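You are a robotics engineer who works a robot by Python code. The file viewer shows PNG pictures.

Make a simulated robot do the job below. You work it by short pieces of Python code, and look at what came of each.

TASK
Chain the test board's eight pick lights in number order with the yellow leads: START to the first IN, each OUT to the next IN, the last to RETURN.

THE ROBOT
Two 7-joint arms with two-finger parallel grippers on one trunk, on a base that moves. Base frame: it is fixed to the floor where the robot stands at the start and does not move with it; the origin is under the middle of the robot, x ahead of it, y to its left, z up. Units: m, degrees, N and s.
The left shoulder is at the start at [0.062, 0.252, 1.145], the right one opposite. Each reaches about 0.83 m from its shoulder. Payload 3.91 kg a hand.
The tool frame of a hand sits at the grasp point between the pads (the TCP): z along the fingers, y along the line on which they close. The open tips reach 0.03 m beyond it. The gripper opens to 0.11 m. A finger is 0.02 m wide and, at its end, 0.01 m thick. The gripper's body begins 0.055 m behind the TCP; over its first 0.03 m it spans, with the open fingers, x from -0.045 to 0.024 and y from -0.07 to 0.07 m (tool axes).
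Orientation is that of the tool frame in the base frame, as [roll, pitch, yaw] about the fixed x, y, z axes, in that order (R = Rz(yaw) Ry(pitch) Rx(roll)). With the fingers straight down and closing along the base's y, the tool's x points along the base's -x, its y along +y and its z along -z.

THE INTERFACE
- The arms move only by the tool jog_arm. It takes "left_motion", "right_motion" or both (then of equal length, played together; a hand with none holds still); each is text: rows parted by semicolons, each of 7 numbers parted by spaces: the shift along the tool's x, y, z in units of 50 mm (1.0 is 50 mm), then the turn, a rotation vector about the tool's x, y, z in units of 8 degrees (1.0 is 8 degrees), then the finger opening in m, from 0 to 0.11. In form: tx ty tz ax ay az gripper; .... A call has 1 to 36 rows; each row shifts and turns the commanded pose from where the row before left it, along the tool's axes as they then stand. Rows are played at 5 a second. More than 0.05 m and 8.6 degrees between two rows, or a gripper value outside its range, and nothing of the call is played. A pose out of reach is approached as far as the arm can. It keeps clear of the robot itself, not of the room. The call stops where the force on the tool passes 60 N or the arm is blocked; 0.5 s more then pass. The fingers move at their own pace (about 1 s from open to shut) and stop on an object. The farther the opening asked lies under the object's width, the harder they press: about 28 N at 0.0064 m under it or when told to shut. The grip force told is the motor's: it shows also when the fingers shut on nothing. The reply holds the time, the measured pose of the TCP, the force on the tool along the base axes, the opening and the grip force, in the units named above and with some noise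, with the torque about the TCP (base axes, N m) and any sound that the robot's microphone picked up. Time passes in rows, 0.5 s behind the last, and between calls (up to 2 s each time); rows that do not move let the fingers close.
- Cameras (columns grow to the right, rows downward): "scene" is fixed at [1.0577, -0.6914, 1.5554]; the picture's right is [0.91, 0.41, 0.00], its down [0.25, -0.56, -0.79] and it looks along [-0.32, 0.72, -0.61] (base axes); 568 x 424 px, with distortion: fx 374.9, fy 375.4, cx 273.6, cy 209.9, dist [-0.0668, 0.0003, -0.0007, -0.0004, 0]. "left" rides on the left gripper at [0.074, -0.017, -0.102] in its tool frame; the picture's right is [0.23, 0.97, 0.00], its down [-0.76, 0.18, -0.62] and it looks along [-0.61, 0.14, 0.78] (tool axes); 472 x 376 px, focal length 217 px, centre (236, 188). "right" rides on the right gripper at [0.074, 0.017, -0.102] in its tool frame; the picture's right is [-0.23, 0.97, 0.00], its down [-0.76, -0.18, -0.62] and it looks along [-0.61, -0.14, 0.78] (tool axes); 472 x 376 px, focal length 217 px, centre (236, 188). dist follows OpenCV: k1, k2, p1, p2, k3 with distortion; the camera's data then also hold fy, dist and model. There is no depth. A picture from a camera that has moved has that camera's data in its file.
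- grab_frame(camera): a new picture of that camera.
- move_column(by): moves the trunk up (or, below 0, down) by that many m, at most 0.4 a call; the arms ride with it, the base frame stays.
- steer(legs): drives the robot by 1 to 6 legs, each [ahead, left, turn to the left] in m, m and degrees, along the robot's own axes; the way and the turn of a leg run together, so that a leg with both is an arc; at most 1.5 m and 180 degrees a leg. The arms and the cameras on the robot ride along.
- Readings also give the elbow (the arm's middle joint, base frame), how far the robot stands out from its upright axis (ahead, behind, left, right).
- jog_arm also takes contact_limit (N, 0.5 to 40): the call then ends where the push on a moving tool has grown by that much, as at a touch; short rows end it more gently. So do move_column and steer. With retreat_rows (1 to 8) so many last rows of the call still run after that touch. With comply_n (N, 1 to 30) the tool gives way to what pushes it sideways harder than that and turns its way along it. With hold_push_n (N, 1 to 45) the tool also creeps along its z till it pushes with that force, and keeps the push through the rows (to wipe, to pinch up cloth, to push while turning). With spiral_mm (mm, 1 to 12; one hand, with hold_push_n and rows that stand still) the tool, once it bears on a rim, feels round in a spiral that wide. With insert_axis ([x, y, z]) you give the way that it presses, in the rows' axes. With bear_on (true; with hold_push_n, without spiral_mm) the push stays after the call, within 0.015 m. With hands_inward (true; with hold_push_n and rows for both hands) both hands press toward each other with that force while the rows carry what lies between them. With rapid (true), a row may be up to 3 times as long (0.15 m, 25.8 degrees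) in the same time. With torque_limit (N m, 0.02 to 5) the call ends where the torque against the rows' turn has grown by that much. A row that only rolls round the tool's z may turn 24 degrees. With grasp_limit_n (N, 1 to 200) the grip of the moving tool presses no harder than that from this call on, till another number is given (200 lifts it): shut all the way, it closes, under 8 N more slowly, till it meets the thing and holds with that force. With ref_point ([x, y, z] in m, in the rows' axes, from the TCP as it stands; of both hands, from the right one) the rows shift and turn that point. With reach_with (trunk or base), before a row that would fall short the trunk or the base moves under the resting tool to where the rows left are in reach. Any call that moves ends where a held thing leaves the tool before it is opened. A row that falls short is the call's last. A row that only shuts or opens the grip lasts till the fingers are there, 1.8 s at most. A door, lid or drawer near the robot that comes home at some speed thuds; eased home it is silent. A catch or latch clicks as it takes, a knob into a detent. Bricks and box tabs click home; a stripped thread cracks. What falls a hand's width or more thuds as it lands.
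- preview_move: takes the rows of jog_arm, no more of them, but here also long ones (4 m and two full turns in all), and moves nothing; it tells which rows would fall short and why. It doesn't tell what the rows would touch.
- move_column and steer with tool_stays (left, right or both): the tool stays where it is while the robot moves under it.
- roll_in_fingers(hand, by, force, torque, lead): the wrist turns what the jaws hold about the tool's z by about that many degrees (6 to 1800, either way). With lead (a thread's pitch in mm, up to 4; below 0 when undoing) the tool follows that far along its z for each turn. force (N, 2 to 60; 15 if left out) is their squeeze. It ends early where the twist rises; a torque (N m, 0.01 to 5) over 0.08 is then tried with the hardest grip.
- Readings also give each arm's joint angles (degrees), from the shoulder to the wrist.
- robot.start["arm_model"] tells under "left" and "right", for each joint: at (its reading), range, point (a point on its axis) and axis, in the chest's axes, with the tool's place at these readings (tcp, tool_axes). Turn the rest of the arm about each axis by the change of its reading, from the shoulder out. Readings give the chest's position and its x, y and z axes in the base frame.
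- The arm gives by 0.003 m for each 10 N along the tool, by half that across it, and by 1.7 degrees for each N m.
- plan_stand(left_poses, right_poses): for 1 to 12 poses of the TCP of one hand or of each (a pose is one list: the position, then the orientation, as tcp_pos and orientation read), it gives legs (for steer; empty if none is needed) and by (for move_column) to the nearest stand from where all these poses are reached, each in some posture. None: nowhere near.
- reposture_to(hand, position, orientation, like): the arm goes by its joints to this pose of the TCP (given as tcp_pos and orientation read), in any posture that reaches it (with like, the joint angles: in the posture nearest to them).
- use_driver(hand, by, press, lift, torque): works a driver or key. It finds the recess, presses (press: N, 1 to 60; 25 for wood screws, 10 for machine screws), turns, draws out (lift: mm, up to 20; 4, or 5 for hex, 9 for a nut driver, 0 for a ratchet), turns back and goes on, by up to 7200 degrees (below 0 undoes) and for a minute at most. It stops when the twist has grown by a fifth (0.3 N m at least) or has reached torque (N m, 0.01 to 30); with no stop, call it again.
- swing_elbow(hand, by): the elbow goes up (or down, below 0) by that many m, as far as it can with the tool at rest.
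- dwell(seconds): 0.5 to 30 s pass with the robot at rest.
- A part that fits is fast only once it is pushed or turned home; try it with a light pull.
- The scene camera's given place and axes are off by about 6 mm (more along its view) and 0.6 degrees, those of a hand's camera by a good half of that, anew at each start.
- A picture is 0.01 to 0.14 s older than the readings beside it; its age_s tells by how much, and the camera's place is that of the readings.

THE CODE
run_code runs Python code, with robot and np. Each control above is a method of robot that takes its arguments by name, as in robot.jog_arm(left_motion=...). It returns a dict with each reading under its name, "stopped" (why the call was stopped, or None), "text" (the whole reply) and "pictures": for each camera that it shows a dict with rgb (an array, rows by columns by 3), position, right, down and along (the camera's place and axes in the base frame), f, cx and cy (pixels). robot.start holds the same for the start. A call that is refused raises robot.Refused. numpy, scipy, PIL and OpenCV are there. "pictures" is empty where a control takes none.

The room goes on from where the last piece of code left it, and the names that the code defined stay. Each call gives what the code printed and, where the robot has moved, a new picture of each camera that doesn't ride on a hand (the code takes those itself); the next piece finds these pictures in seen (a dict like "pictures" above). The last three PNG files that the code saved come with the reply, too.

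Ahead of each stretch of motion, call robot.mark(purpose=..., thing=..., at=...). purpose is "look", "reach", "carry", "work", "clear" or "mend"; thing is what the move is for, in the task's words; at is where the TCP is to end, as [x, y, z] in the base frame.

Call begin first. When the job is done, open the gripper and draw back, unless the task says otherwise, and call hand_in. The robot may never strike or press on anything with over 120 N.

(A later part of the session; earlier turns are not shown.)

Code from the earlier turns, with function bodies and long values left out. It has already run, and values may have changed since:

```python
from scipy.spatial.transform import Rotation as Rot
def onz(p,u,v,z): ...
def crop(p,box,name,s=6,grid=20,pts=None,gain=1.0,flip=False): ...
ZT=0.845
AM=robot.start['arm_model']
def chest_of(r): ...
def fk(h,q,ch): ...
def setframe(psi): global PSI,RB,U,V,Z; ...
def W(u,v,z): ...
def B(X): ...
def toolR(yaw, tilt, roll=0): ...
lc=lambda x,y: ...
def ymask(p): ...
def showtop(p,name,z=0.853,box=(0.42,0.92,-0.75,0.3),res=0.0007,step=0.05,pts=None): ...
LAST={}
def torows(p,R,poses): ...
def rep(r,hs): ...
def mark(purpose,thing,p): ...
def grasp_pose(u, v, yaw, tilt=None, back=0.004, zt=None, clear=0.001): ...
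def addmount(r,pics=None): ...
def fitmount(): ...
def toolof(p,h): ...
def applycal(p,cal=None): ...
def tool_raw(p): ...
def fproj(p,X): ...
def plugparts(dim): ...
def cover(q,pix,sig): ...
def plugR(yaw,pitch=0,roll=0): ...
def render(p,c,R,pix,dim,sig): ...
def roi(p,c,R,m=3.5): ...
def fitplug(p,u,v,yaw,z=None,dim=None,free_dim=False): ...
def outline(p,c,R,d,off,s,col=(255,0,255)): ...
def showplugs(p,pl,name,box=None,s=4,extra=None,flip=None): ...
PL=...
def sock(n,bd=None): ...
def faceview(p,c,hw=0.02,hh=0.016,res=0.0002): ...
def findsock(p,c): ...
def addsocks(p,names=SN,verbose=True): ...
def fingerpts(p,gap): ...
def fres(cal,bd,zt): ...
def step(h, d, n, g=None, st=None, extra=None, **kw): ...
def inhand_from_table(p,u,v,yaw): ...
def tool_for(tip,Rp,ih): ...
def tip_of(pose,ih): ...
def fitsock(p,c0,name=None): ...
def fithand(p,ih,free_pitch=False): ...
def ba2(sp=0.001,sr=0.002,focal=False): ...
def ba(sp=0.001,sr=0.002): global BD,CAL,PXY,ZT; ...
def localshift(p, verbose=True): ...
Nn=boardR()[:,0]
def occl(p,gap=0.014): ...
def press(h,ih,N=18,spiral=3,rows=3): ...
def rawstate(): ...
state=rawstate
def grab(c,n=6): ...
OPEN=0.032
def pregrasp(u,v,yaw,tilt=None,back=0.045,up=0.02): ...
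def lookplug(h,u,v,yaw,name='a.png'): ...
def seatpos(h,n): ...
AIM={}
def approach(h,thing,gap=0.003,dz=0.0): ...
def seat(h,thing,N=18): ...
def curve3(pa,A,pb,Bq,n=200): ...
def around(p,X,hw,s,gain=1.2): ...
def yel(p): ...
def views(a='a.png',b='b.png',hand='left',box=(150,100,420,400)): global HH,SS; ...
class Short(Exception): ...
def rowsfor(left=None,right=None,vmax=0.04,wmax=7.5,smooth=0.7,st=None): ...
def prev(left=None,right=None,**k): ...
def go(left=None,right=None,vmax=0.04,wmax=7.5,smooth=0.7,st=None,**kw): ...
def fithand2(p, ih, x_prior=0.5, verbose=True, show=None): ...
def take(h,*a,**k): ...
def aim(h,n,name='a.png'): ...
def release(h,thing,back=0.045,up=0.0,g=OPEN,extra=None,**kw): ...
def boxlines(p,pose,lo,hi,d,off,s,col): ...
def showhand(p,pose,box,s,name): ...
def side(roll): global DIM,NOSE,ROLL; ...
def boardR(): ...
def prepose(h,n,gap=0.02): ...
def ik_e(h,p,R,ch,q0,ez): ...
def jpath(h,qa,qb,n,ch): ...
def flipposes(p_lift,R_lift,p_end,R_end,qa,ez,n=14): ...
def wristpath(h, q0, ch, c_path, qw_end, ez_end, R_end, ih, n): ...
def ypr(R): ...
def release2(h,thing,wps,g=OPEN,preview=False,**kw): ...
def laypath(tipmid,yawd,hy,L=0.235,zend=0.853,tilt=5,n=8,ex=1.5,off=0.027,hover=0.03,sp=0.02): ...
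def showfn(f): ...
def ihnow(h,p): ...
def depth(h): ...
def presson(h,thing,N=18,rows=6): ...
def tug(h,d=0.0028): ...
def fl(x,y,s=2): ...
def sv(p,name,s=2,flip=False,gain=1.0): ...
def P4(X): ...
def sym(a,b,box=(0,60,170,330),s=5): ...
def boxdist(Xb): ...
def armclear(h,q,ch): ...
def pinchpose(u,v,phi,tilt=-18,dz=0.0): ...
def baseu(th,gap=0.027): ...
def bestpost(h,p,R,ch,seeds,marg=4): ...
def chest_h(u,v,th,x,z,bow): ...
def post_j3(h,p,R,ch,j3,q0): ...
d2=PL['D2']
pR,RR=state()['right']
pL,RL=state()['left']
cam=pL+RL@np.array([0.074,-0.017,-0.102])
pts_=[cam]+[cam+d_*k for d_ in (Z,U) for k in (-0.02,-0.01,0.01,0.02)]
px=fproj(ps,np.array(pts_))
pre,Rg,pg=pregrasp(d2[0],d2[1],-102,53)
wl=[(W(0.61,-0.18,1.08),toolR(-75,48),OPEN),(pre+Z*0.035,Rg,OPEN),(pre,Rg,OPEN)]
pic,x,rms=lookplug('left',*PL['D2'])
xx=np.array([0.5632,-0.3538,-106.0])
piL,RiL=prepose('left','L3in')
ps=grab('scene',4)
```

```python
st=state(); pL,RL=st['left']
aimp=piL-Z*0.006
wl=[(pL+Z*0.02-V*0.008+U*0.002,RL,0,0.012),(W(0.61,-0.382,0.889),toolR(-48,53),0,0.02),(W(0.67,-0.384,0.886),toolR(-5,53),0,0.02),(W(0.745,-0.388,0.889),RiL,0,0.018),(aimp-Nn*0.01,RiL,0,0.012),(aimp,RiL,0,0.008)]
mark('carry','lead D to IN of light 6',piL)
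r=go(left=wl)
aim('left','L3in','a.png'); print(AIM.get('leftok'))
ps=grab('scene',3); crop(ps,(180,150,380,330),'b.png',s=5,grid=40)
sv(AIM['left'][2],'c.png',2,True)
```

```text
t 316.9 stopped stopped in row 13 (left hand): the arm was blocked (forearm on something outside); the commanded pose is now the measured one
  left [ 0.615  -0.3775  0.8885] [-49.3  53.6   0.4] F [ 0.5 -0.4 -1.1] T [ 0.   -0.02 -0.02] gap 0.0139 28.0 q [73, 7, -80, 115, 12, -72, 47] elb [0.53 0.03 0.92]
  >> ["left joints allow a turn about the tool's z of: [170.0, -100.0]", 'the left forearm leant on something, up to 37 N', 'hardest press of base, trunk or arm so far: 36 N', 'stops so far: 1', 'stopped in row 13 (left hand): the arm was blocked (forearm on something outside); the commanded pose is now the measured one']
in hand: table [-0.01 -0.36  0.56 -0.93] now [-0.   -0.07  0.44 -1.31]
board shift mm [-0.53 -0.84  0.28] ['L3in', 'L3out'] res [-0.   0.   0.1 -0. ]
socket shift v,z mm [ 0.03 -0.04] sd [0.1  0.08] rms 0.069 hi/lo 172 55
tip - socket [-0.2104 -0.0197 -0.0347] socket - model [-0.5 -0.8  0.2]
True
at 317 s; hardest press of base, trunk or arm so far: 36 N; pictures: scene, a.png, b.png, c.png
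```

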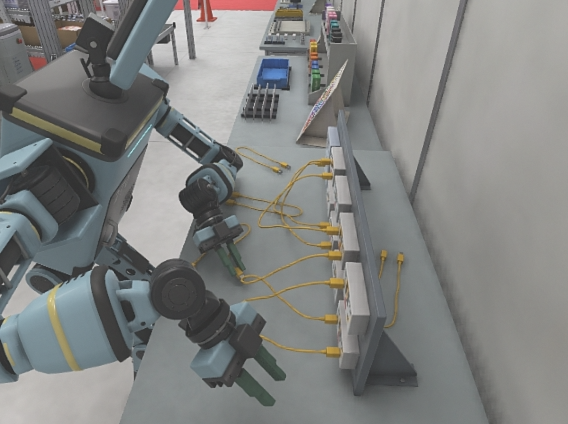

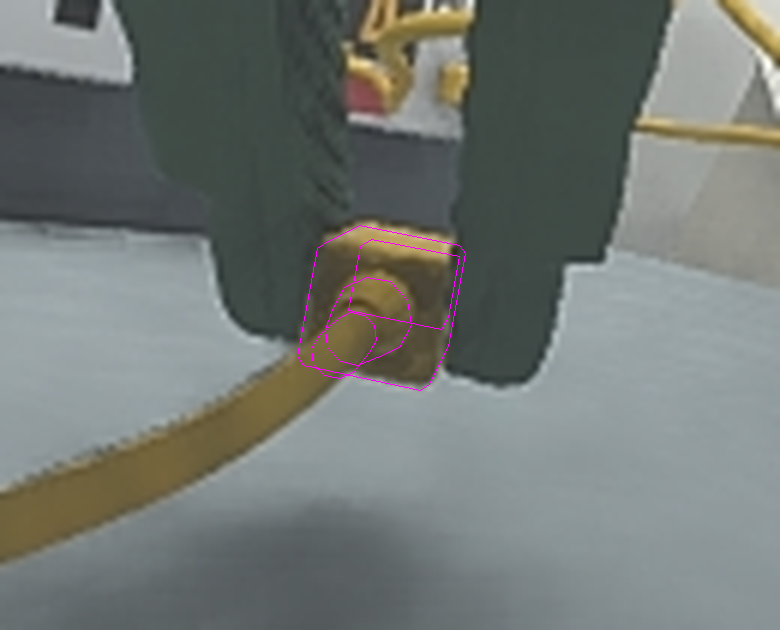

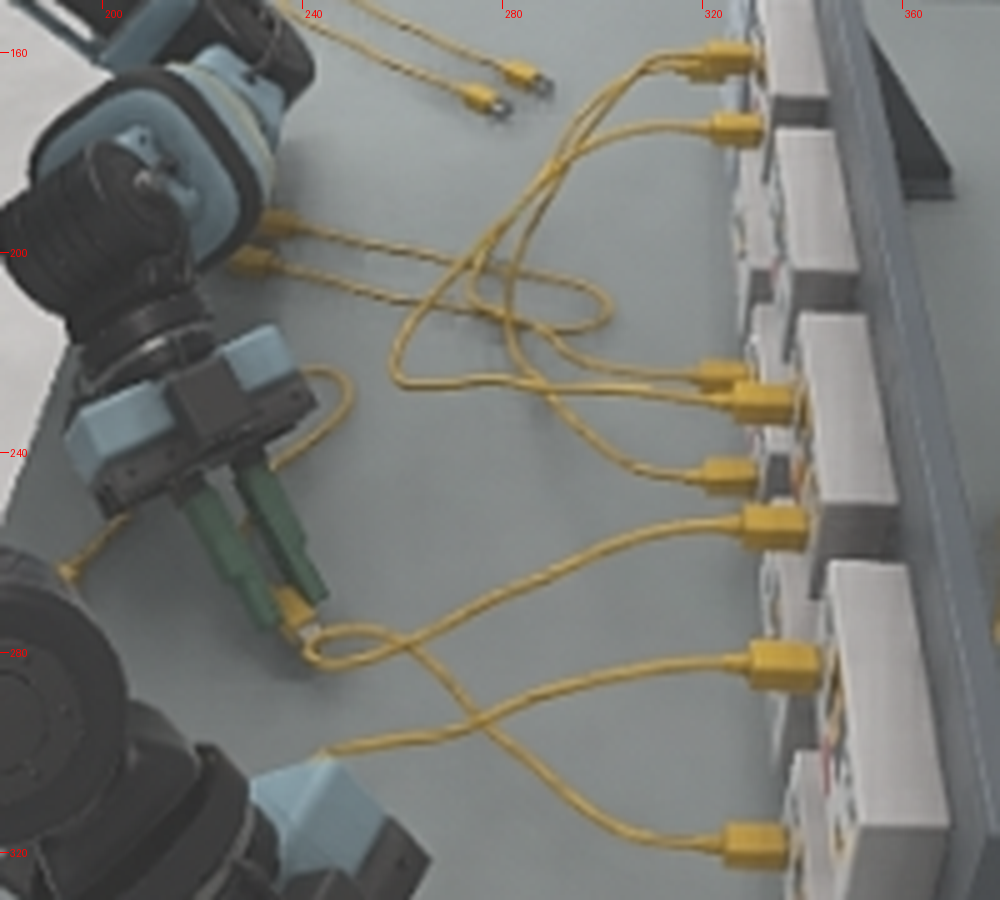

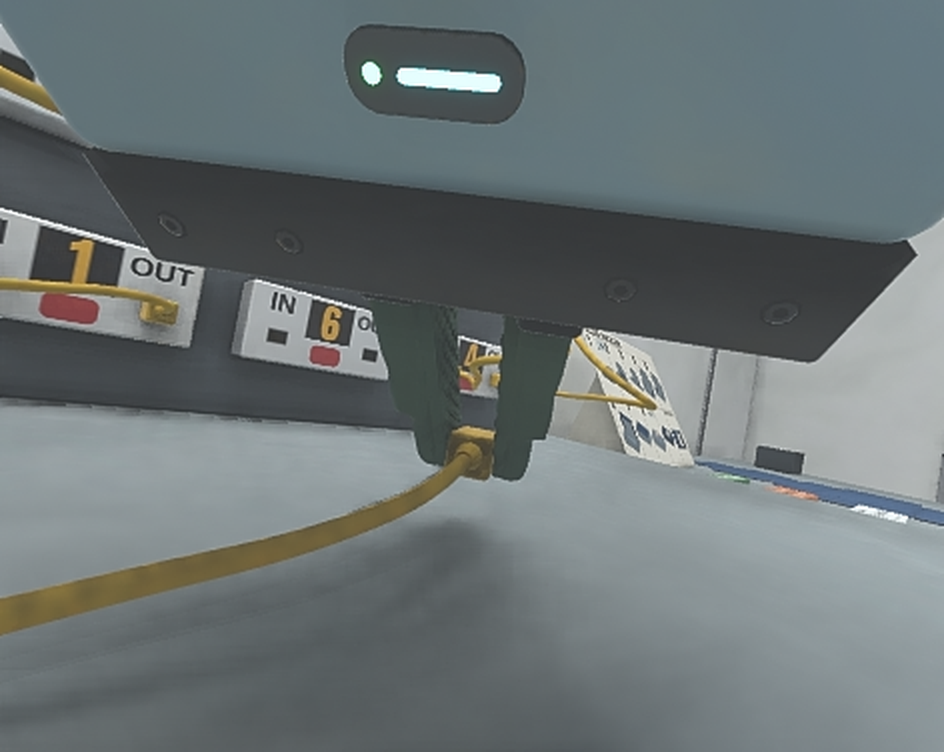

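```python
st=state(); pL,RL=st['left']
mark('mend','left elbow up, off the bench',pL)
r=robot.swing_elbow(hand='left',by=0.18); LAST['r']=r; rep(r,['left'])
print(r['text'][-600:])
ps=grab('scene',3); sv(ps,'a.png',2)
```

```text
t 318.6 stopped None
  left [ 0.6151 -0.3776  0.8885] [-49.2  53.6   0.5] F [-0.8  0.4 -1.4] T [-0.04  0.   -0.02] gap 0.0139 28.0 q [111, 3, -111, 115, 18, -61, 90] elb [0.61 0.01 1.1 ]
  >> ['hardest press of base, trunk or arm so far: 36 N', 'stops so far: 1']
ight_orientation: [-179.8, 41.7, -179.3]
right_contact_force: [0.2, -0.6, 0.2]
right_wrist_torque: [-0.01, 0.01, 0.02]
right_finger_gap: 0.032
right_grip_force: 0.0
right_joint angles: [136.8, 89.5, -107.1, 117.4, -121.0, 66.3, -125.7]
right_elbow: [0.5828, -0.6502, 1.148]
trunk travel left (down, up): [-0.406, 0.109]
robot x, y, heading: [0.285, -0.138, 20.6]
stands out: [0.532, 0.288, 0.318, 0.65]
chest position: [0.3275, -0.1221, 1.152]
chest axes: [[0.8387, 0.3194, -0.441], [-0.3558, 0.9346, 0.0002], [0.4122, 0.1568, 0.8975]]
hardest press of base, trunk or arm so far: 36 N
stops so far: 1
at 319 s; hardest press of base, trunk or arm so far: 36 N; pictures: scene, a.png
```

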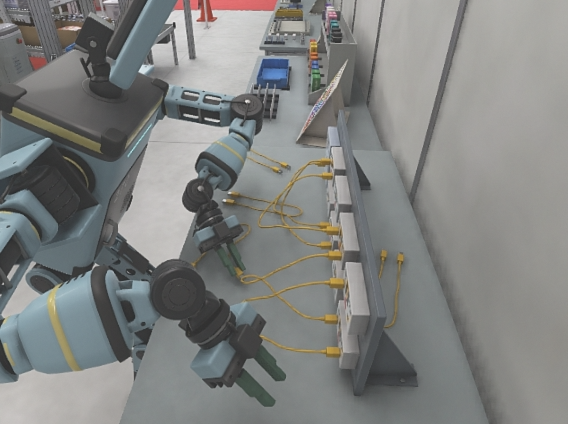

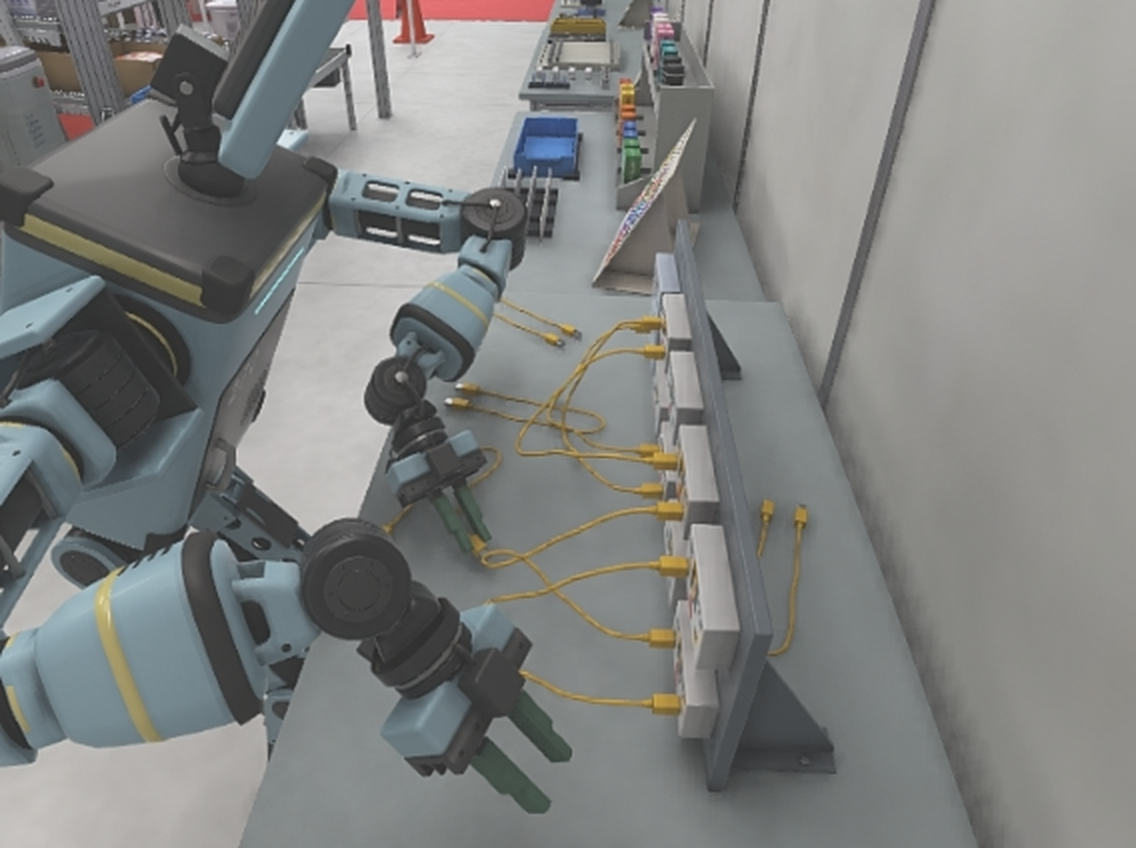

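```python
def jac(h,q,ch):
    p,R,pts=fk(h,q,ch); J=np.zeros((6,7))
    for i in range(7):
        q2=q.copy(); q2[i]+=0.05; p2,R2,_=fk(h,q2,ch)
        J[:3,i]=(p2-p)/0.05; J[3:,i]=Rot.from_matrix(R2@R.T).as_rotvec()/0.05
    return p,R,pts,J
def simq(h,q,ch,wps,w=np.ones(7),n=8):
    rg=np.array(AM[h]['range']); q=np.array(q,float); out=[]
    p0,R0,_=fk(h,q,ch)
    for wp_ in wps:
        p1,R1=wp_[0],wp_[1]; rvv=Rot.from_matrix(R1@R0.T).as_rotvec()
        m=max(2,int(max(np.linalg.norm(p1-p0)/0.015,np.degrees(np.linalg.norm(rvv))/4)))
        for k in range(1,m+1):
            pt=p0+(p1-p0)*k/m; Rt=Rot.from_rotvec(rvv*k/m).as_matrix()@R0
            for it in range(2):
                p,R,pts,J=jac(h,q,ch); e=np.r_[pt-p,Rot.from_matrix(Rt@R.T).as_rotvec()]
                ww=w.copy()
                for tr in range(3):
                    Jw=J*ww; dq=ww*(Jw.T@np.linalg.solve(Jw@Jw.T+1e-10*np.eye(6),e))
                    bad=((q+dq>rg[:,1]-2)&(dq>0))|((q+dq<rg[:,0]+2)&(dq<0))
                    if not (bad&(ww>1e-3)).any(): break
                    ww[bad]=1e-4
                q=np.clip(q+np.clip(dq,-15,15),rg[:,0],rg[:,1])
            out.append((q.copy(),B(fk(h,q,ch)[2][3])))
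        p0,R0=p1,R1
    return out
ch=chest_of(LAST['r'])
def T(h,q0,wps,q1):
    o=simq(h,q0,ch,wps); print(np.round(o[-1][0]).astype(int),q1,'elbow',np.round(o[-1][1],2),np.round(B(fk(h,np.array(q1,float),ch)[2][3]),2))
def FKp(h,q): 
    p,R,_=fk(h,np.array(q,float),ch); return (p,R)
tests=[('left',[84,22,-84,108,85,-45,-32],[73,7,-80,115,12,-72,47]),
('left',[114,71,-62,124,88,-78,26],[89,29,-81,117,86,-46,-24]),
('left',[109,83,-64,121,94,-71,9],[106,-8,-96,88,36,-90,97]),
('left',[115,22,-83,98,50,-86,75],[114,71,-62,124,88,-78,26]),
('right',[128,20,-130,115,-103,98,-9],[130,61,-122,117,-141,51,-100]),
('right',[129,37,-133,128,-113,100,-9],[145,50,-120,119,-123,61,-99]),
('right',[149,52,-113,116,-110,65,-109],[130,89,-122,131,-143,48,-116]),
('right',[120,65,-119,106,-126,24,-140],[136,64,-109,117,-123,60,-114]),
('right',[146,27,-109,74,-68,97,-48],[132,45,-124,136,-98,71,0])]
for h,a,b in tests: T(h,a,[FKp(h,b)],b)
```

```text
[ 68   6 -76 115  11 -73  41] [73, 7, -80, 115, 12, -72, 47] elbow [0.51 0.03 0.9 ] [0.53 0.03 0.92]
[ 89  29 -81 117  86 -46 -24] [89, 29, -81, 117, 86, -46, -24] elbow [0.55 0.16 1.01] [0.55 0.16 1.01]
[ 99  -8 -89  88  28 -94  91] [106, -8, -96, 88, 36, -90, 97] elbow [ 0.59 -0.05  1.05] [ 0.6  -0.05  1.08]
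[119  72 -68 124  89 -76  26] [114, 71, -62, 124, 88, -78, 26] elbow [0.41 0.33 1.16] [0.41 0.33 1.15]
[ 146   53 -144  117 -144   43  -86] [130, 61, -122, 117, -141, 51, -100] elbow [ 0.48 -0.73  1.23] [ 0.47 -0.76  1.17]
[ 154   45 -132  119 -122   54  -94] [145, 50, -120, 119, -123, 61, -99] elbow [ 0.49 -0.7   1.28] [ 0.5  -0.72  1.24]
[ 137   89 -129  131 -143   48 -116] [130, 89, -122, 131, -143, 48, -116] elbow [ 0.32 -0.81  1.14] [ 0.32 -0.81  1.14]
[ 135   64 -107  117 -123   61 -114] [136, 64, -109, 117, -123, 60, -114] elbow [ 0.45 -0.77  1.19] [ 0.45 -0.77  1.19]
[ 132   45 -125  136  -98   71    0] [132, 45, -124, 136, -98, 71, 0] elbow [ 0.53 -0.7   1.2 ] [ 0.53 -0.7   1.2 ]
at 319 s; hardest press of base, trunk or arm so far: 36 N; pictures: none, as the robot has not moved
```

```python
def elbow(h,wps,verbose=True):
    r=LAST['r']; o=simq(h,r[h+'_joint angles'],chest_of(r),wps)
    E=np.array([e for q_,e in o]); over=E[:,0]>0.38
    zmin=E[over,2].min() if over.any() else 9
    if verbose: print('  forecast',h,'lowest elbow over bench %.2f'%zmin,'end q',np.round(o[-1][0]).astype(int).tolist(),'elbow',np.round(o[-1][1],2))
    return zmin,o
_go1=go
def go(left=None,right=None,**kw):
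    for h,w_ in (('left',left),('right',right)):
        if w_:
            z_,_=elbow(h,w_,False)
            if z_<0.985: raise Short('%s elbow would sink to %.2f'%(h,z_))
    return _go1(left=left,right=right,**kw)
wl=[(W(0.67,-0.384,0.886),toolR(-5,53),0,0.02),(W(0.745,-0.388,0.889),RiL,0,0.018),(aimp-Nn*0.01,RiL,0,0.012),(aimp,RiL,0,0.008)]
z_,o=elbow('left',wl+[(piL+Nn*0.035,toolR(0,49))]); print(prev(left=wl))
for q_,e_ in o[::3]:
    pT,RT,pts=fk('left',q_,chest_of(LAST['r'])); print(np.round(q_).astype(int),np.round(e_,2),np.round(B(pts[5]),2))
```

```text
forecast left lowest elbow over bench 1.06 end q [107, -17, -96, 60, 34, -76, 87] elbow [ 0.59 -0.1   1.09]
(19, 'every row is in reach')
[ 110    2 -111  114   18  -65   92] [0.61 0.01 1.1 ] [ 0.51 -0.27  1.  ]
[ 108   -2 -109  110   20  -75   97] [ 0.61 -0.02  1.08] [ 0.51 -0.3   1.  ]
[ 105   -6 -107  104   22  -85  101] [ 0.6  -0.04  1.07] [ 0.51 -0.33  1.  ]
[ 103  -11 -105   97   24  -93  105] [ 0.59 -0.07  1.06] [ 0.52 -0.36  1.  ]
[ 103  -13 -103   88   25  -92  104] [ 0.59 -0.08  1.06] [ 0.55 -0.38  1.  ]
[ 103  -14 -102   78   26  -87  101] [ 0.59 -0.09  1.07] [ 0.59 -0.39  1.  ]
[106 -15 -99  72  29 -82  96] [ 0.59 -0.09  1.08] [ 0.63 -0.39  1.03]
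[107 -17 -96  60  34 -76  87] [ 0.59 -0.1   1.09] [ 0.68 -0.39  1.05]
at 319 s; hardest press of base, trunk or arm so far: 36 N; pictures: scene
```

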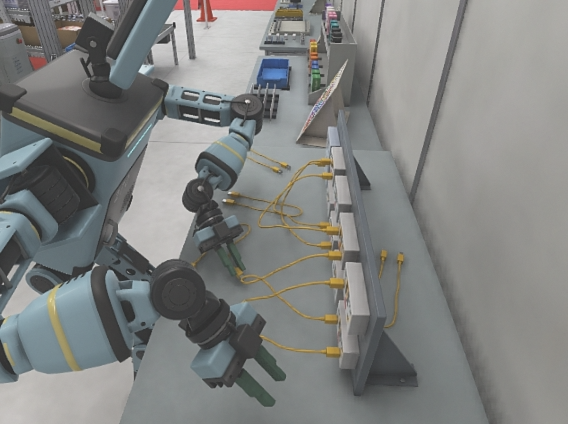

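```python
mark('carry','lead D to IN of light 6',piL)
r=go(left=wl)
aim('left','L3in','a.png'); print(AIM.get('leftok'))
ps=grab('scene',3); crop(ps,(180,150,380,330),'b.png',s=5,grid=40)
sv(AIM['left'][2],'c.png',2,True)
```

```text
t 322.7 stopped None
  left [ 0.7905 -0.3927  0.9183] [-0.4 53.2 -0.1] F [-0.3 -0.2  0.6] T [-0.01  0.01  0.02] gap 0.0139 27.7 q [106, -15, -99, 70, 29, -81, 95] elb [ 0.59 -0.09  1.09]
  >> ["left joints allow a turn about the tool's z of: [40.0, -100.0]", 'hardest press of base, trunk or arm so far: 36 N', 'stops so far: 1']
in hand: table [-0.01 -0.36  0.56 -0.93] now [-0.01  0.01  0.35 -2.11]
board shift mm [ 0.83 -0.05  0.42] ['L1out', 'L3out'] res [ 0.1 -0.2 -0.   0.1]
socket shift v,z mm [-0.06 -0.13] sd [0.08 0.07] rms 0.043 hi/lo 143 49
tip - socket [-0.0205  0.0003 -0.0069] socket - model [ 0.8 -0.1  0.3]
True
at 323 s; hardest press of base, trunk or arm so far: 36 N; pictures: scene, a.png, b.png, c.png
```

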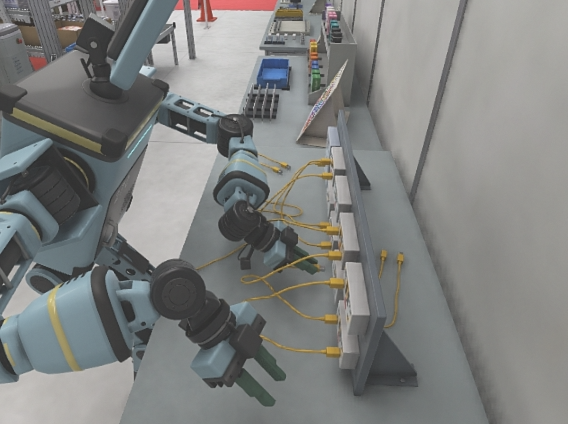

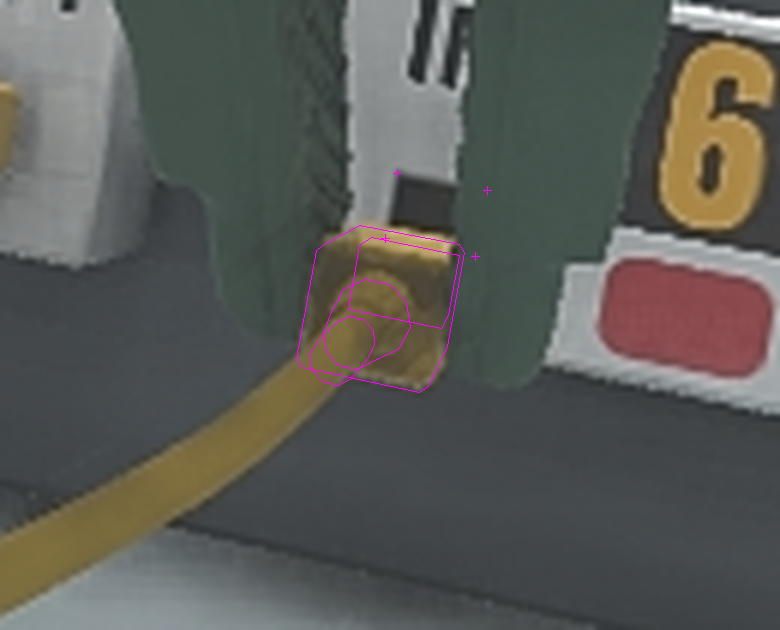

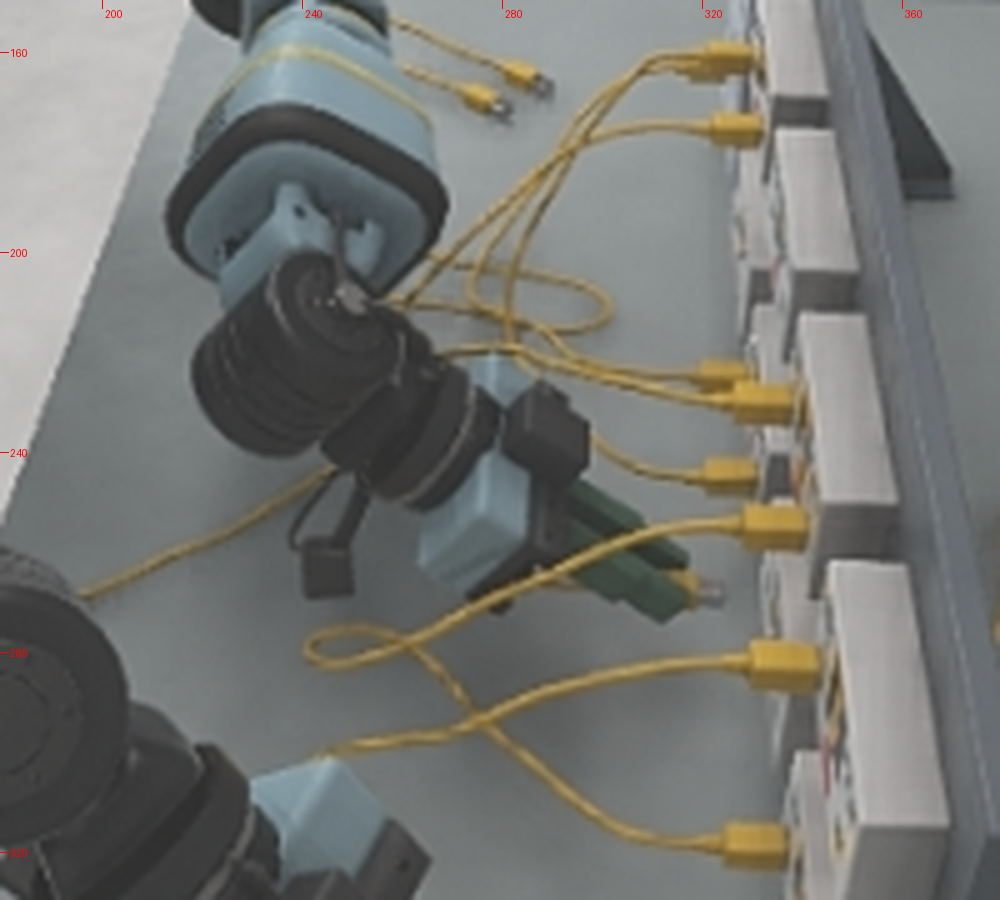

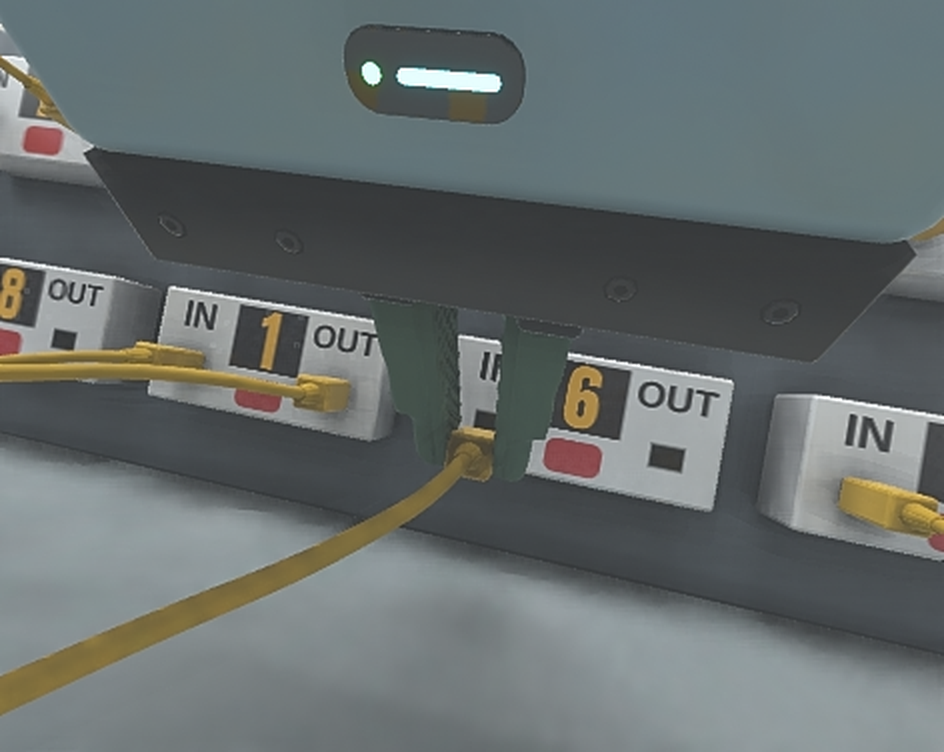

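```python
e=approach('left','lead D into IN of light 6',dz=-0.0003)
if np.hypot(e[1],e[2])<0.0016:
    ok=seat('left','lead D into IN of light 6'); print(ok)
ps=grab('scene',3); crop(ps,(180,150,380,330),'b.png',s=5,grid=40)
```

```text
t 324.0 stopped None
  left [ 0.8073 -0.3936  0.9248] [-0.5 51.9 -0.1] F [ 0.4 -0.  -1.2] T [-0.02 -0.02 -0.01] gap 0.0139 28.1 q [107, -16, -97, 66, 31, -79, 92] elb [ 0.59 -0.09  1.09]
  >> ["left joints allow a turn about the tool's z of: [30.0, -100.0]", 'hardest press of base, trunk or arm so far: 36 N', 'stops so far: 1']
tip - socket [-0.0024 -0.0009 -0.001 ]
t 327.5 stopped stopped in row 3 (left hand): it sank and bears again, or is held from two sides; the commanded pose is now the measured one
  left [ 0.8222 -0.3941  0.9264] [ 0.5 50.   1. ] F [-2.3  0.5  0.8] T [ 0.03 -0.06  0.  ] gap 0.0138 28.6 q [105, -18, -94, 60, 31, -78, 86] elb [ 0.58 -0.1   1.08]
  >> ["left joints allow a turn about the tool's z of: [10.0, -80.0]", 'the left tool went since the first touch: [0.0094, 0.0026, 0.0013]', 'heard: snap', 'hardest press of base, trunk or arm so far: 36 N', 'stops so far: 1', 'stopped in row 3 (left hand): it sank and bears again, or is held from two sides; the commanded pose is now the measured one']
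seated tip - socket [ 0.0115  0.0001 -0.0003]
t 328.5 stopped None
  left [ 0.822  -0.394   0.9262] [ 0.4 50.4  0.9] F [ 2.6 -0.9  1.8] T [ 0.02 -0.19 -0.05] gap 0.0138 27.6 q [105, -17, -94, 60, 30, -78, 86] elb [ 0.58 -0.11  1.08]
  >> ["left joints allow a turn about the tool's z of: [10.0, -80.0]", 'hardest press of base, trunk or arm so far: 36 N', 'stops so far: 1']
after pull [ 0.0109  0.0003 -0.0002]
True
at 329 s; hardest press of base, trunk or arm so far: 36 N; pictures: scene, b.png
```

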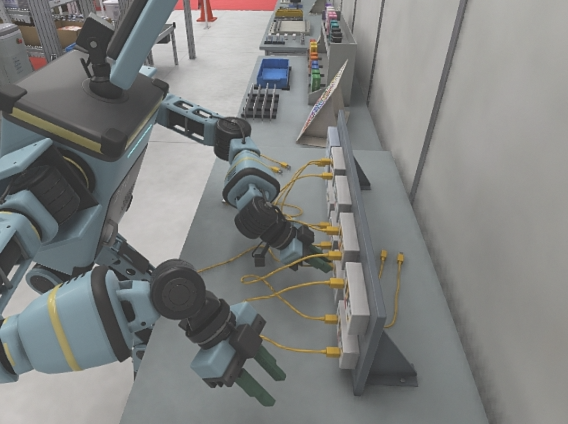

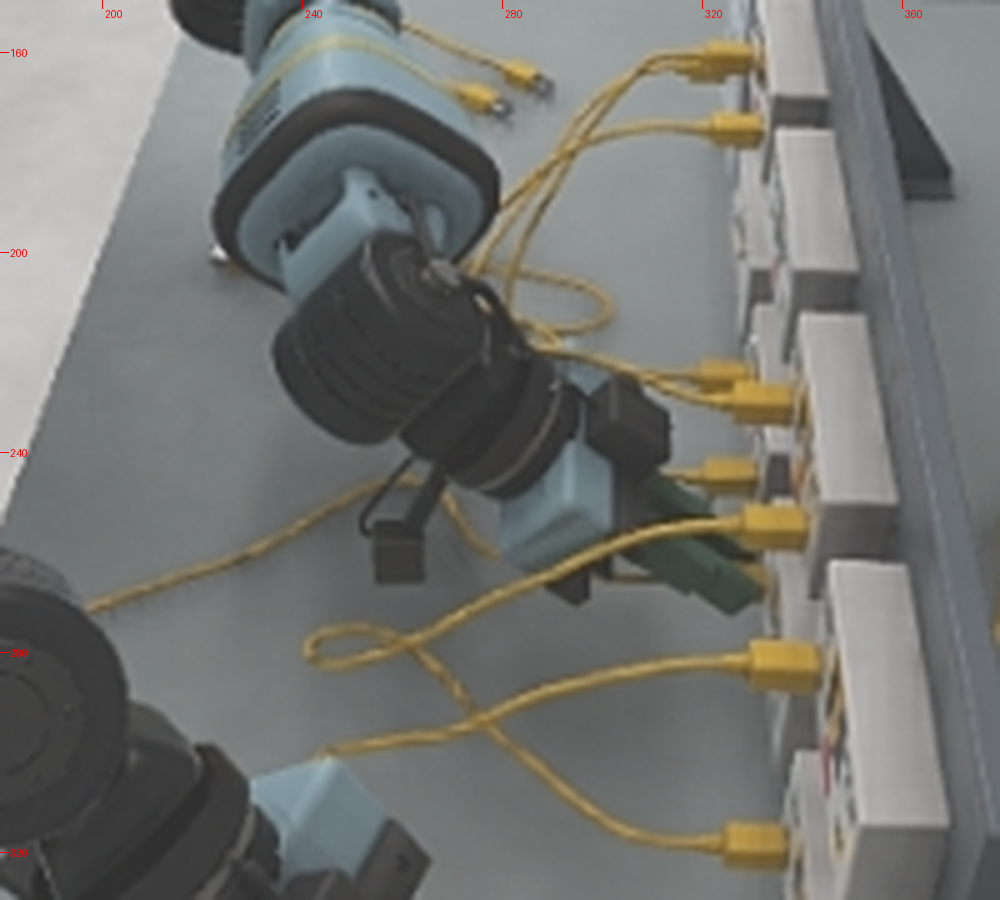

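```python
st=state(); pL,RL=st['left']
wps=[(pL-RL[:,2]*0.03,RL,OPEN,0.012),(W(0.70,-0.392,0.95),toolR(0,50),OPEN,0.025),(W(0.655,-0.375,0.99),toolR(-15,47),OPEN,0.03),(W(0.62,-0.27,1.09),toolR(-55,40),OPEN),(W(0.63,-0.10,1.10),toolR(-82,35),OPEN)]
z_,o=elbow('left',wps); print(prev(left=wps))
if z_>1.0:
    release2('left','lead D',wps)
    pl=grab('left',4); sv(pl,'a.png',2,True)
    ps=grab('scene',3); crop(ps,(160,150,380,330),'b.png',s=5,grid=40)
```

```text
forecast left lowest elbow over bench 1.08 end q [109, 52, -59, 124, 106, -79, -8] elbow [0.51 0.27 1.13]
(22, 'every row is in reach')
t 333.6 stopped None
  left [ 0.6298 -0.1022  1.1016] [-82.   34.7  -0.2] F [-0.7  0.1  0.3] T [-0.01 -0.02  0.01] gap 0.0321 0.0 q [108, 51, -58, 124, 106, -80, -8] elb [0.51 0.26 1.13]
  >> ["left joints allow a turn about the tool's z of: [160.0, -180.0]", 'hardest press of base, trunk or arm so far: 36 N', 'stops so far: 1']
at 334 s; hardest press of base, trunk or arm so far: 36 N; pictures: scene, a.png, b.png
```

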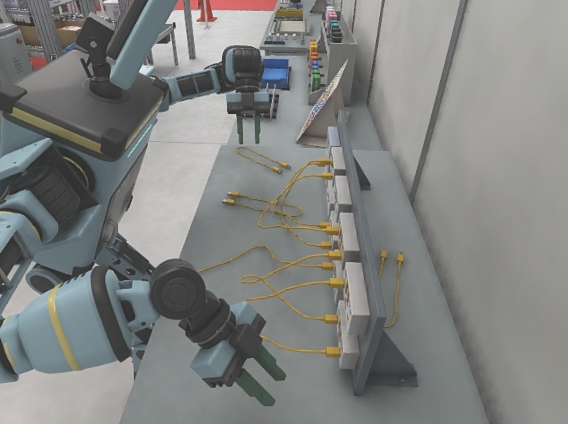

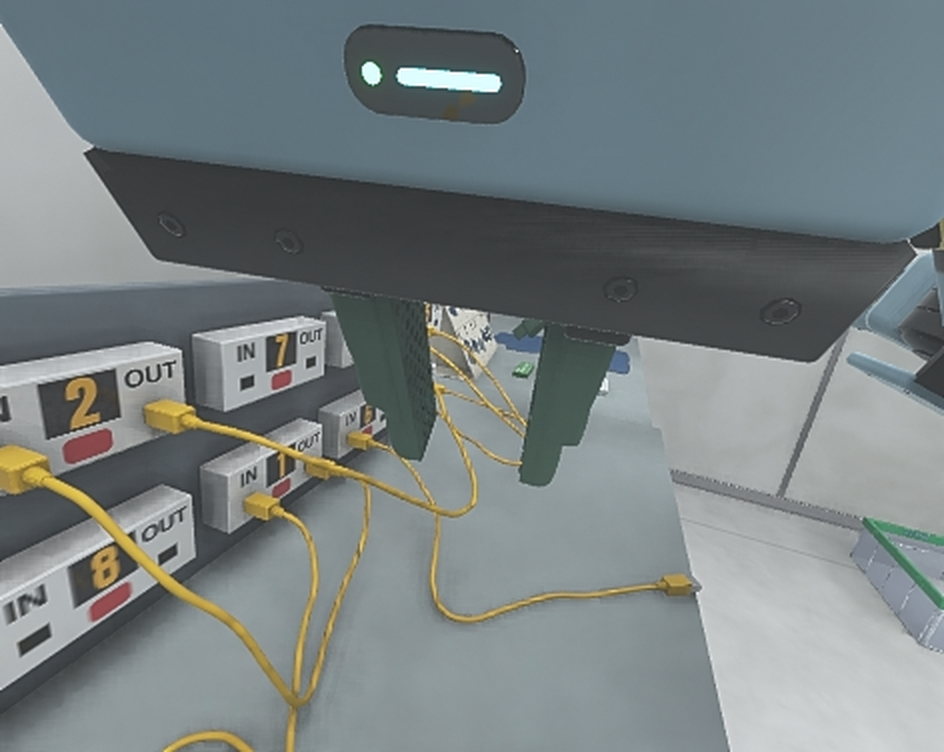

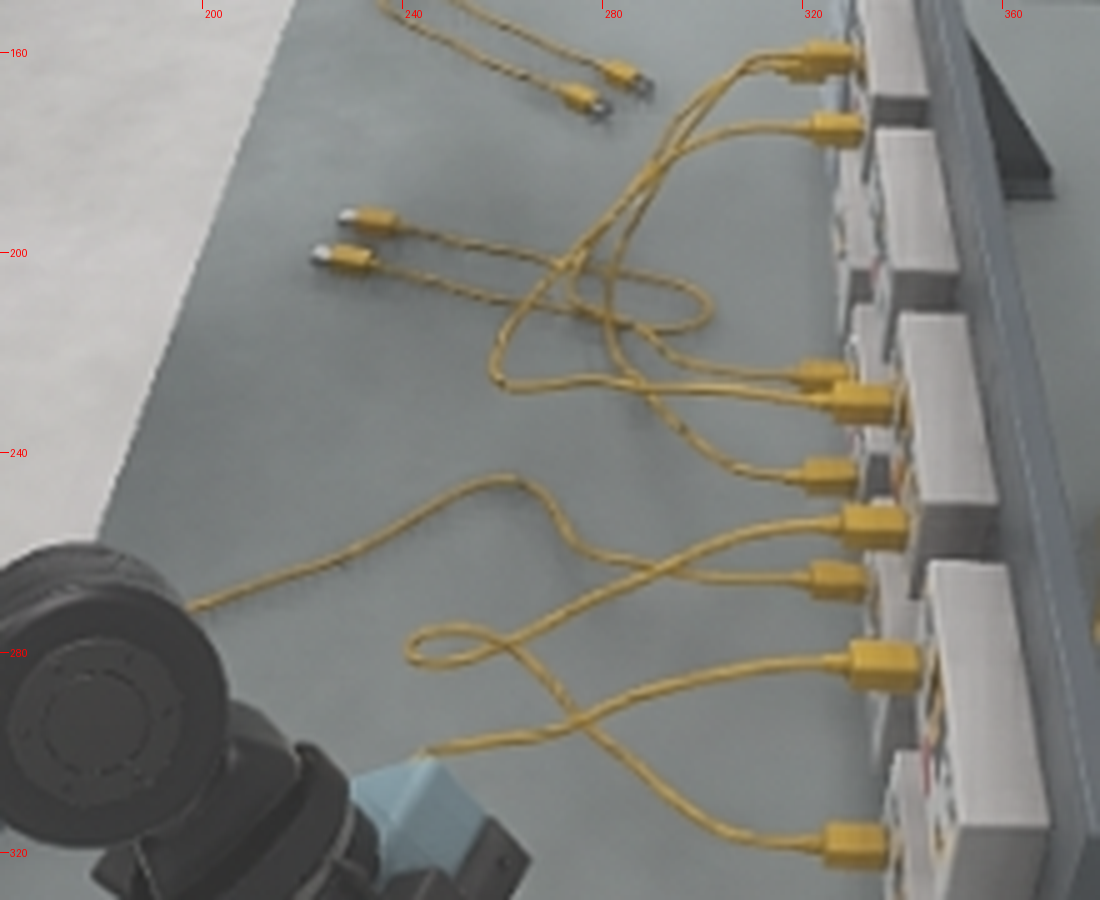

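```python
c_=B(onz(pl,*fl(677,585),0.8466)); print(c_)
xx,rm=fitplug(pl,c_[0],c_[1],-160); print(xx,rm); PL['D1']=xx
showplugs(pl,[(W(xx[0],xx[1],ZT+0.0066),plugR(xx[2]))],'a.png',s=14) if True else None
ch=chest_of(LAST['r']); piU=sock('U4out')
for hy,tl in [(xx[2],15),(xx[2],22),(xx[2],30),(xx[2]+12,22)]:
    pre,Rg,pg=pregrasp(xx[0],xx[1],hy,tl)
    wp=[(W(0.62,-0.62,1.05),toolR(-70,30),OPEN),(W(0.53,-0.44,0.99),toolR(-135,tl),OPEN),(pre,Rg,OPEN),(pg,Rg,OPEN)]
    print(hy,tl,np.round(B(pg),3)); elbow('right',wp); print('  ',prev(right=wp))
```

```text
[ 0.4778 -0.3983  0.8466]
[   0.479    -0.3979 -148.922 ] 0.065
-148.92196529268585 15 [ 0.483 -0.396  0.872]
  forecast right lowest elbow over bench 1.14 end q [117, 38, -111, 139, -91, 81, 69] elbow [ 0.56 -0.67  1.14]
   (23, 'every row is in reach')
-148.92196529268585 22 [ 0.486 -0.394  0.872]
  forecast right lowest elbow over bench 1.15 end q [119, 35, -113, 134, -83, 81, 65] elbow [ 0.57 -0.65  1.15]
   (23, 'every row is in reach')
-148.92196529268585 30 [ 0.49  -0.391  0.872]
  forecast right lowest elbow over bench 1.15 end q [121, 30, -116, 127, -74, 82, 60] elbow [ 0.58 -0.63  1.15]
   (23, 'every row is in reach')
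-136.92196529268585 22 [ 0.485 -0.392  0.872]
  forecast right lowest elbow over bench 1.15 end q [119, 32, -113, 134, -85, 84, 57] elbow [ 0.58 -0.63  1.15]
   (23, 'every row is in reach')
at 334 s; hardest press of base, trunk or arm so far: 36 N; pictures: scene, a.png
```

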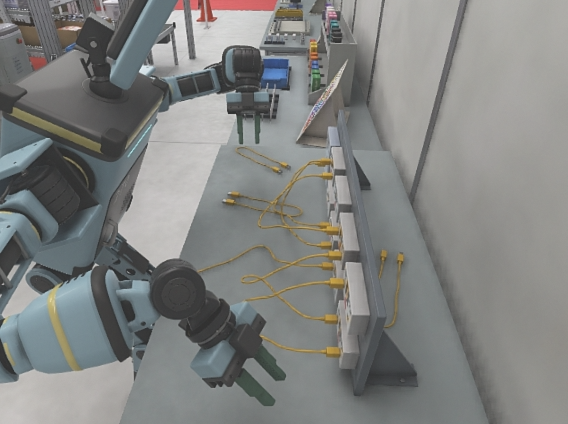

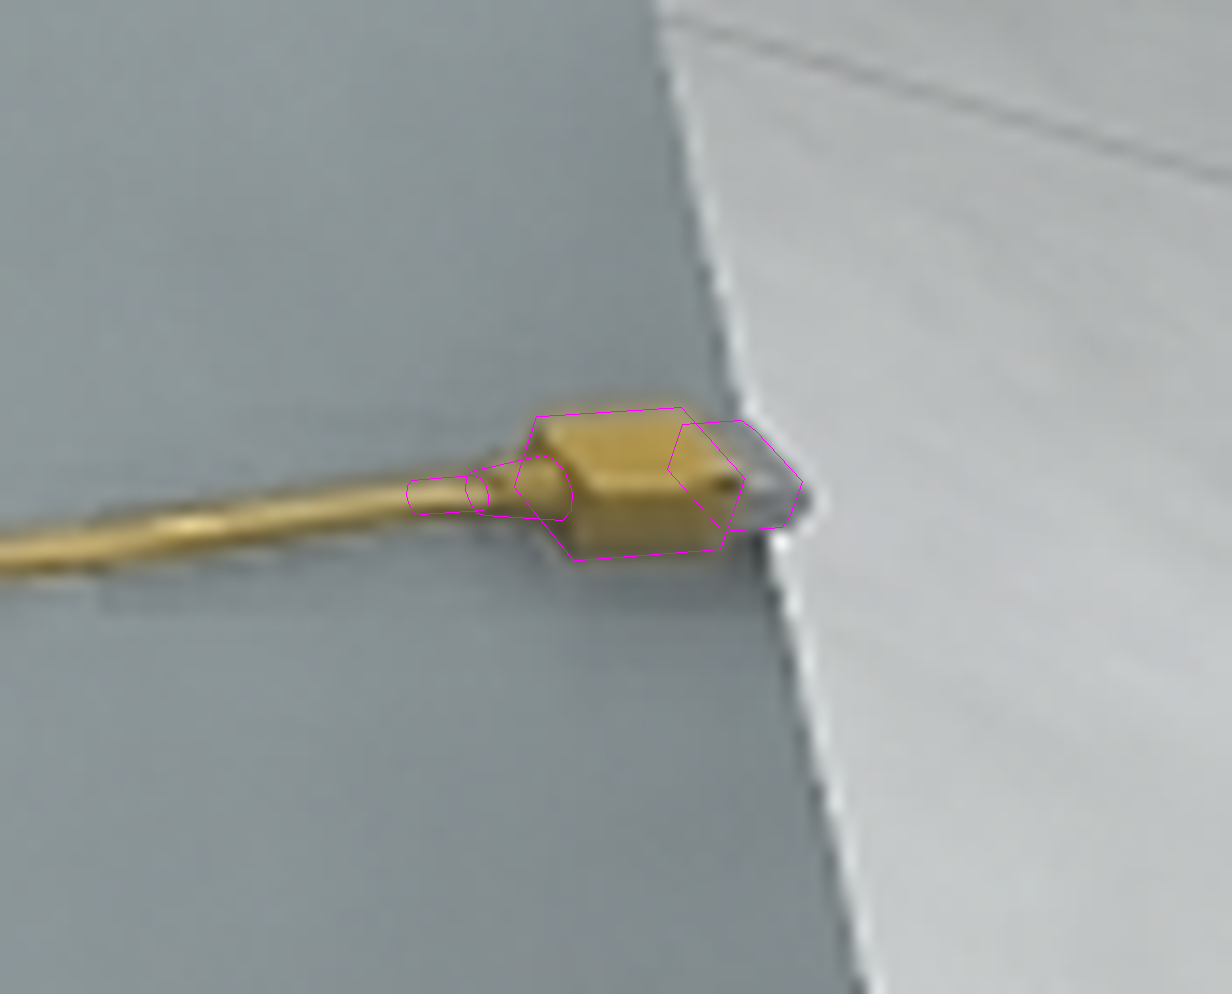

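```python
pre,Rg,pg=pregrasp(xx[0],xx[1],xx[2],40)
wp=[(W(0.62,-0.62,1.06),toolR(-70,35),OPEN),(W(0.535,-0.43,1.0),toolR(-135,38),OPEN),(pre,Rg,OPEN)]
elbow('right',wp+[(pg,Rg,OPEN)]); n_,t_=prev(right=wp+[(pg,Rg,OPEN)]); print(t_)
if 'every row' in t_:
    mark('reach','second plug of lead D',pg)
    r=go(right=wp)
    pic,x,rms=lookplug('right',*PL['D1'])
    ps=grab('scene',3); crop(ps,(140,170,340,330),'b.png',s=5,grid=40)
```

```text
forecast right lowest elbow over bench 1.17 end q [124, 24, -123, 119, -63, 82, 53] elbow [ 0.6  -0.59  1.17]
every row is in reach
t 338.2 stopped None
  right [ 0.518  -0.3759  0.9238] [-148.8   40.2    0.1] F [ 0.7  0.6 -0.1] T [0.01 0.02 0.  ] gap 0.032 0.0 q [130, 23, -120, 117, -55, 87, 50] elb [ 0.59 -0.58  1.21]
  >> ["right joints allow a turn about the tool's z of: [140.0, -230.0]", 'hardest press of base, trunk or arm so far: 36 N', 'stops so far: 1']
plug [   0.4779   -0.3983 -149.8203] rms 0.076 shift mm [-1.1 -0.4]
at 338 s; hardest press of base, trunk or arm so far: 36 N; pictures: scene, a.png, b.png
```

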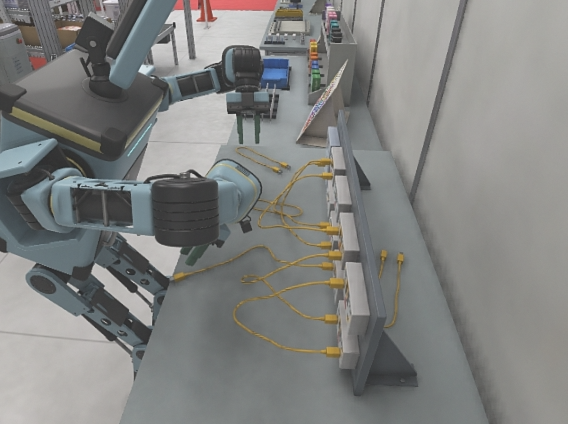

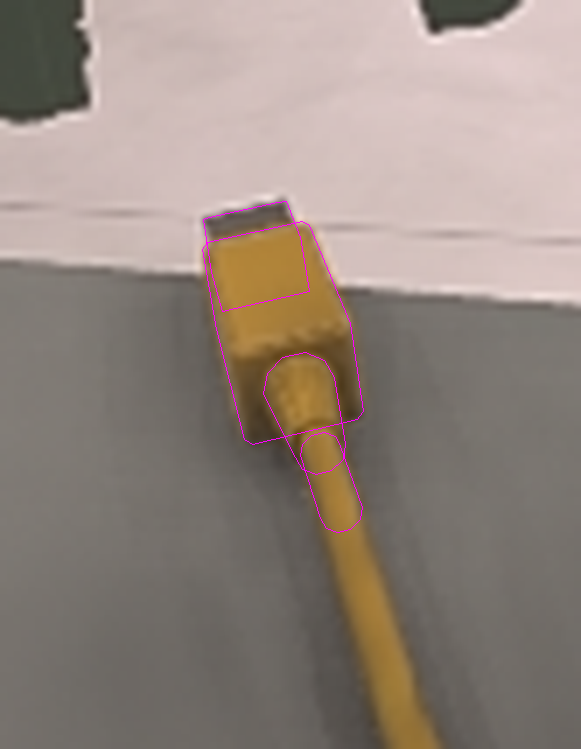

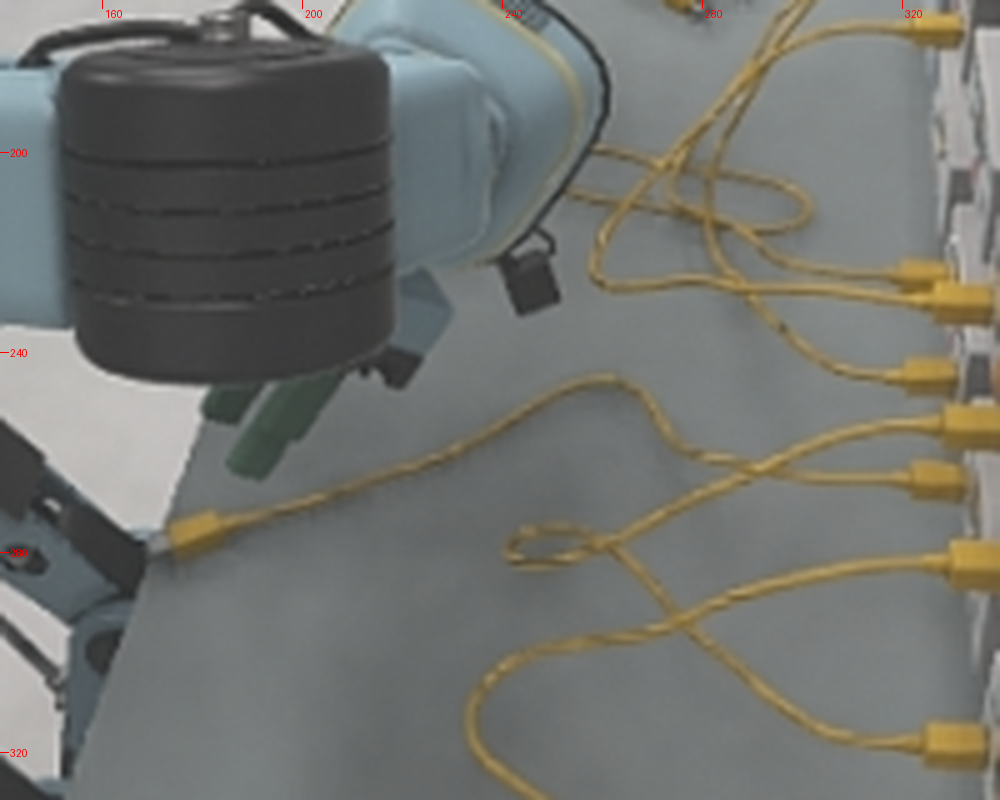

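```python
xx=np.array([(x[0]+PL['D1'][0])/2,x[1],x[2]])
out=take('right',xx,'second plug of lead D',tilt=40,back=0.006,clear=0.0005,name='b.png')
piR,RiR=prepose('right','U4out'); print(np.round(B(piR),3),ypr(RiR))
st=state(); pR,RR=st['right']
g=LAST['r']['right_finger_gap']
wr=[(pR+Z*0.04+U*0.008,RR,0,0.015),(W(0.535,-0.40,0.98),toolR(-130,40),0,0.025),(W(0.60,-0.47,1.06),toolR(-85,40),0,0.025),(W(0.68,-0.58,1.07),toolR(-35,40),0,0.025),(piR-Nn*0.035+Z*0.005,RiR,0,0.02),(piR,RiR,0,0.015)]
elbow('right',wr); n_,t_=prev(right=wr); print(n_,t_)
if 0.0134<g<0.015 and 'every row' in t_:
    mark('carry','lead D to OUT of light 5',piR)
    r=go(right=wr)
    aim('right','U4out','a.png'); print(AIM.get('rightok'))
    pl=grab('left',3); sv(pl,'c.png',2,True)
```

```text
t 340.2 stopped None
  right [ 0.4936 -0.3887  0.8699] [-149.8   39.9    0.2] F [0.4 0.  0.3] T [ 0.02 -0.02  0.  ] gap 0.0138 28.0 q [125, 24, -124, 119, -62, 81, 53] elb [ 0.6  -0.59  1.17]
  >> ["right joints allow a turn about the tool's z of: [130.0, -230.0]", 'hardest press of base, trunk or arm so far: 36 N', 'stops so far: 1']
plug in tool [ 0.0004 -0.001   0.0303] yaw -152.20099377051693 -149.8 0.132
ahead of tip corner mm 7.6 corner z 0.8406
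[ 0.792 -0.619  1.036] [-0.3 39.9 -0. ]
  forecast right lowest elbow over bench 1.19 end q [146, 70, -120, 111, -110, 56, -132] elbow [ 0.41 -0.78  1.2 ]
29 every row is in reach
t 346.3 stopped None
  right [ 0.7913 -0.6203  1.0358] [-0.6 39.7  0. ] F [ 0.  -0.4 -0.3] T [ 0.02 -0.02 -0.01] gap 0.0138 28.3 q [143, 71, -114, 111, -110, 58, -132] elb [ 0.41 -0.78  1.19]
  >> ["right joints allow a turn about the tool's z of: [310.0, -40.0]", 'hardest press of base, trunk or arm so far: 36 N', 'stops so far: 1']
in hand: table [-0.01  0.46  0.01 -1.95] now [-0.01  0.67 -0.2  -1.82]
socket shift v,z mm [-0.76 -0.02] sd [0.06 0.07] rms 0.041 hi/lo 130 44
tip - socket [-0.0205 -0.0015 -0.0033] socket - model [ 0.  -0.8 -0. ]
True
at 346 s; hardest press of base, trunk or arm so far: 36 N; pictures: scene, b.png, a.png, c.png
```

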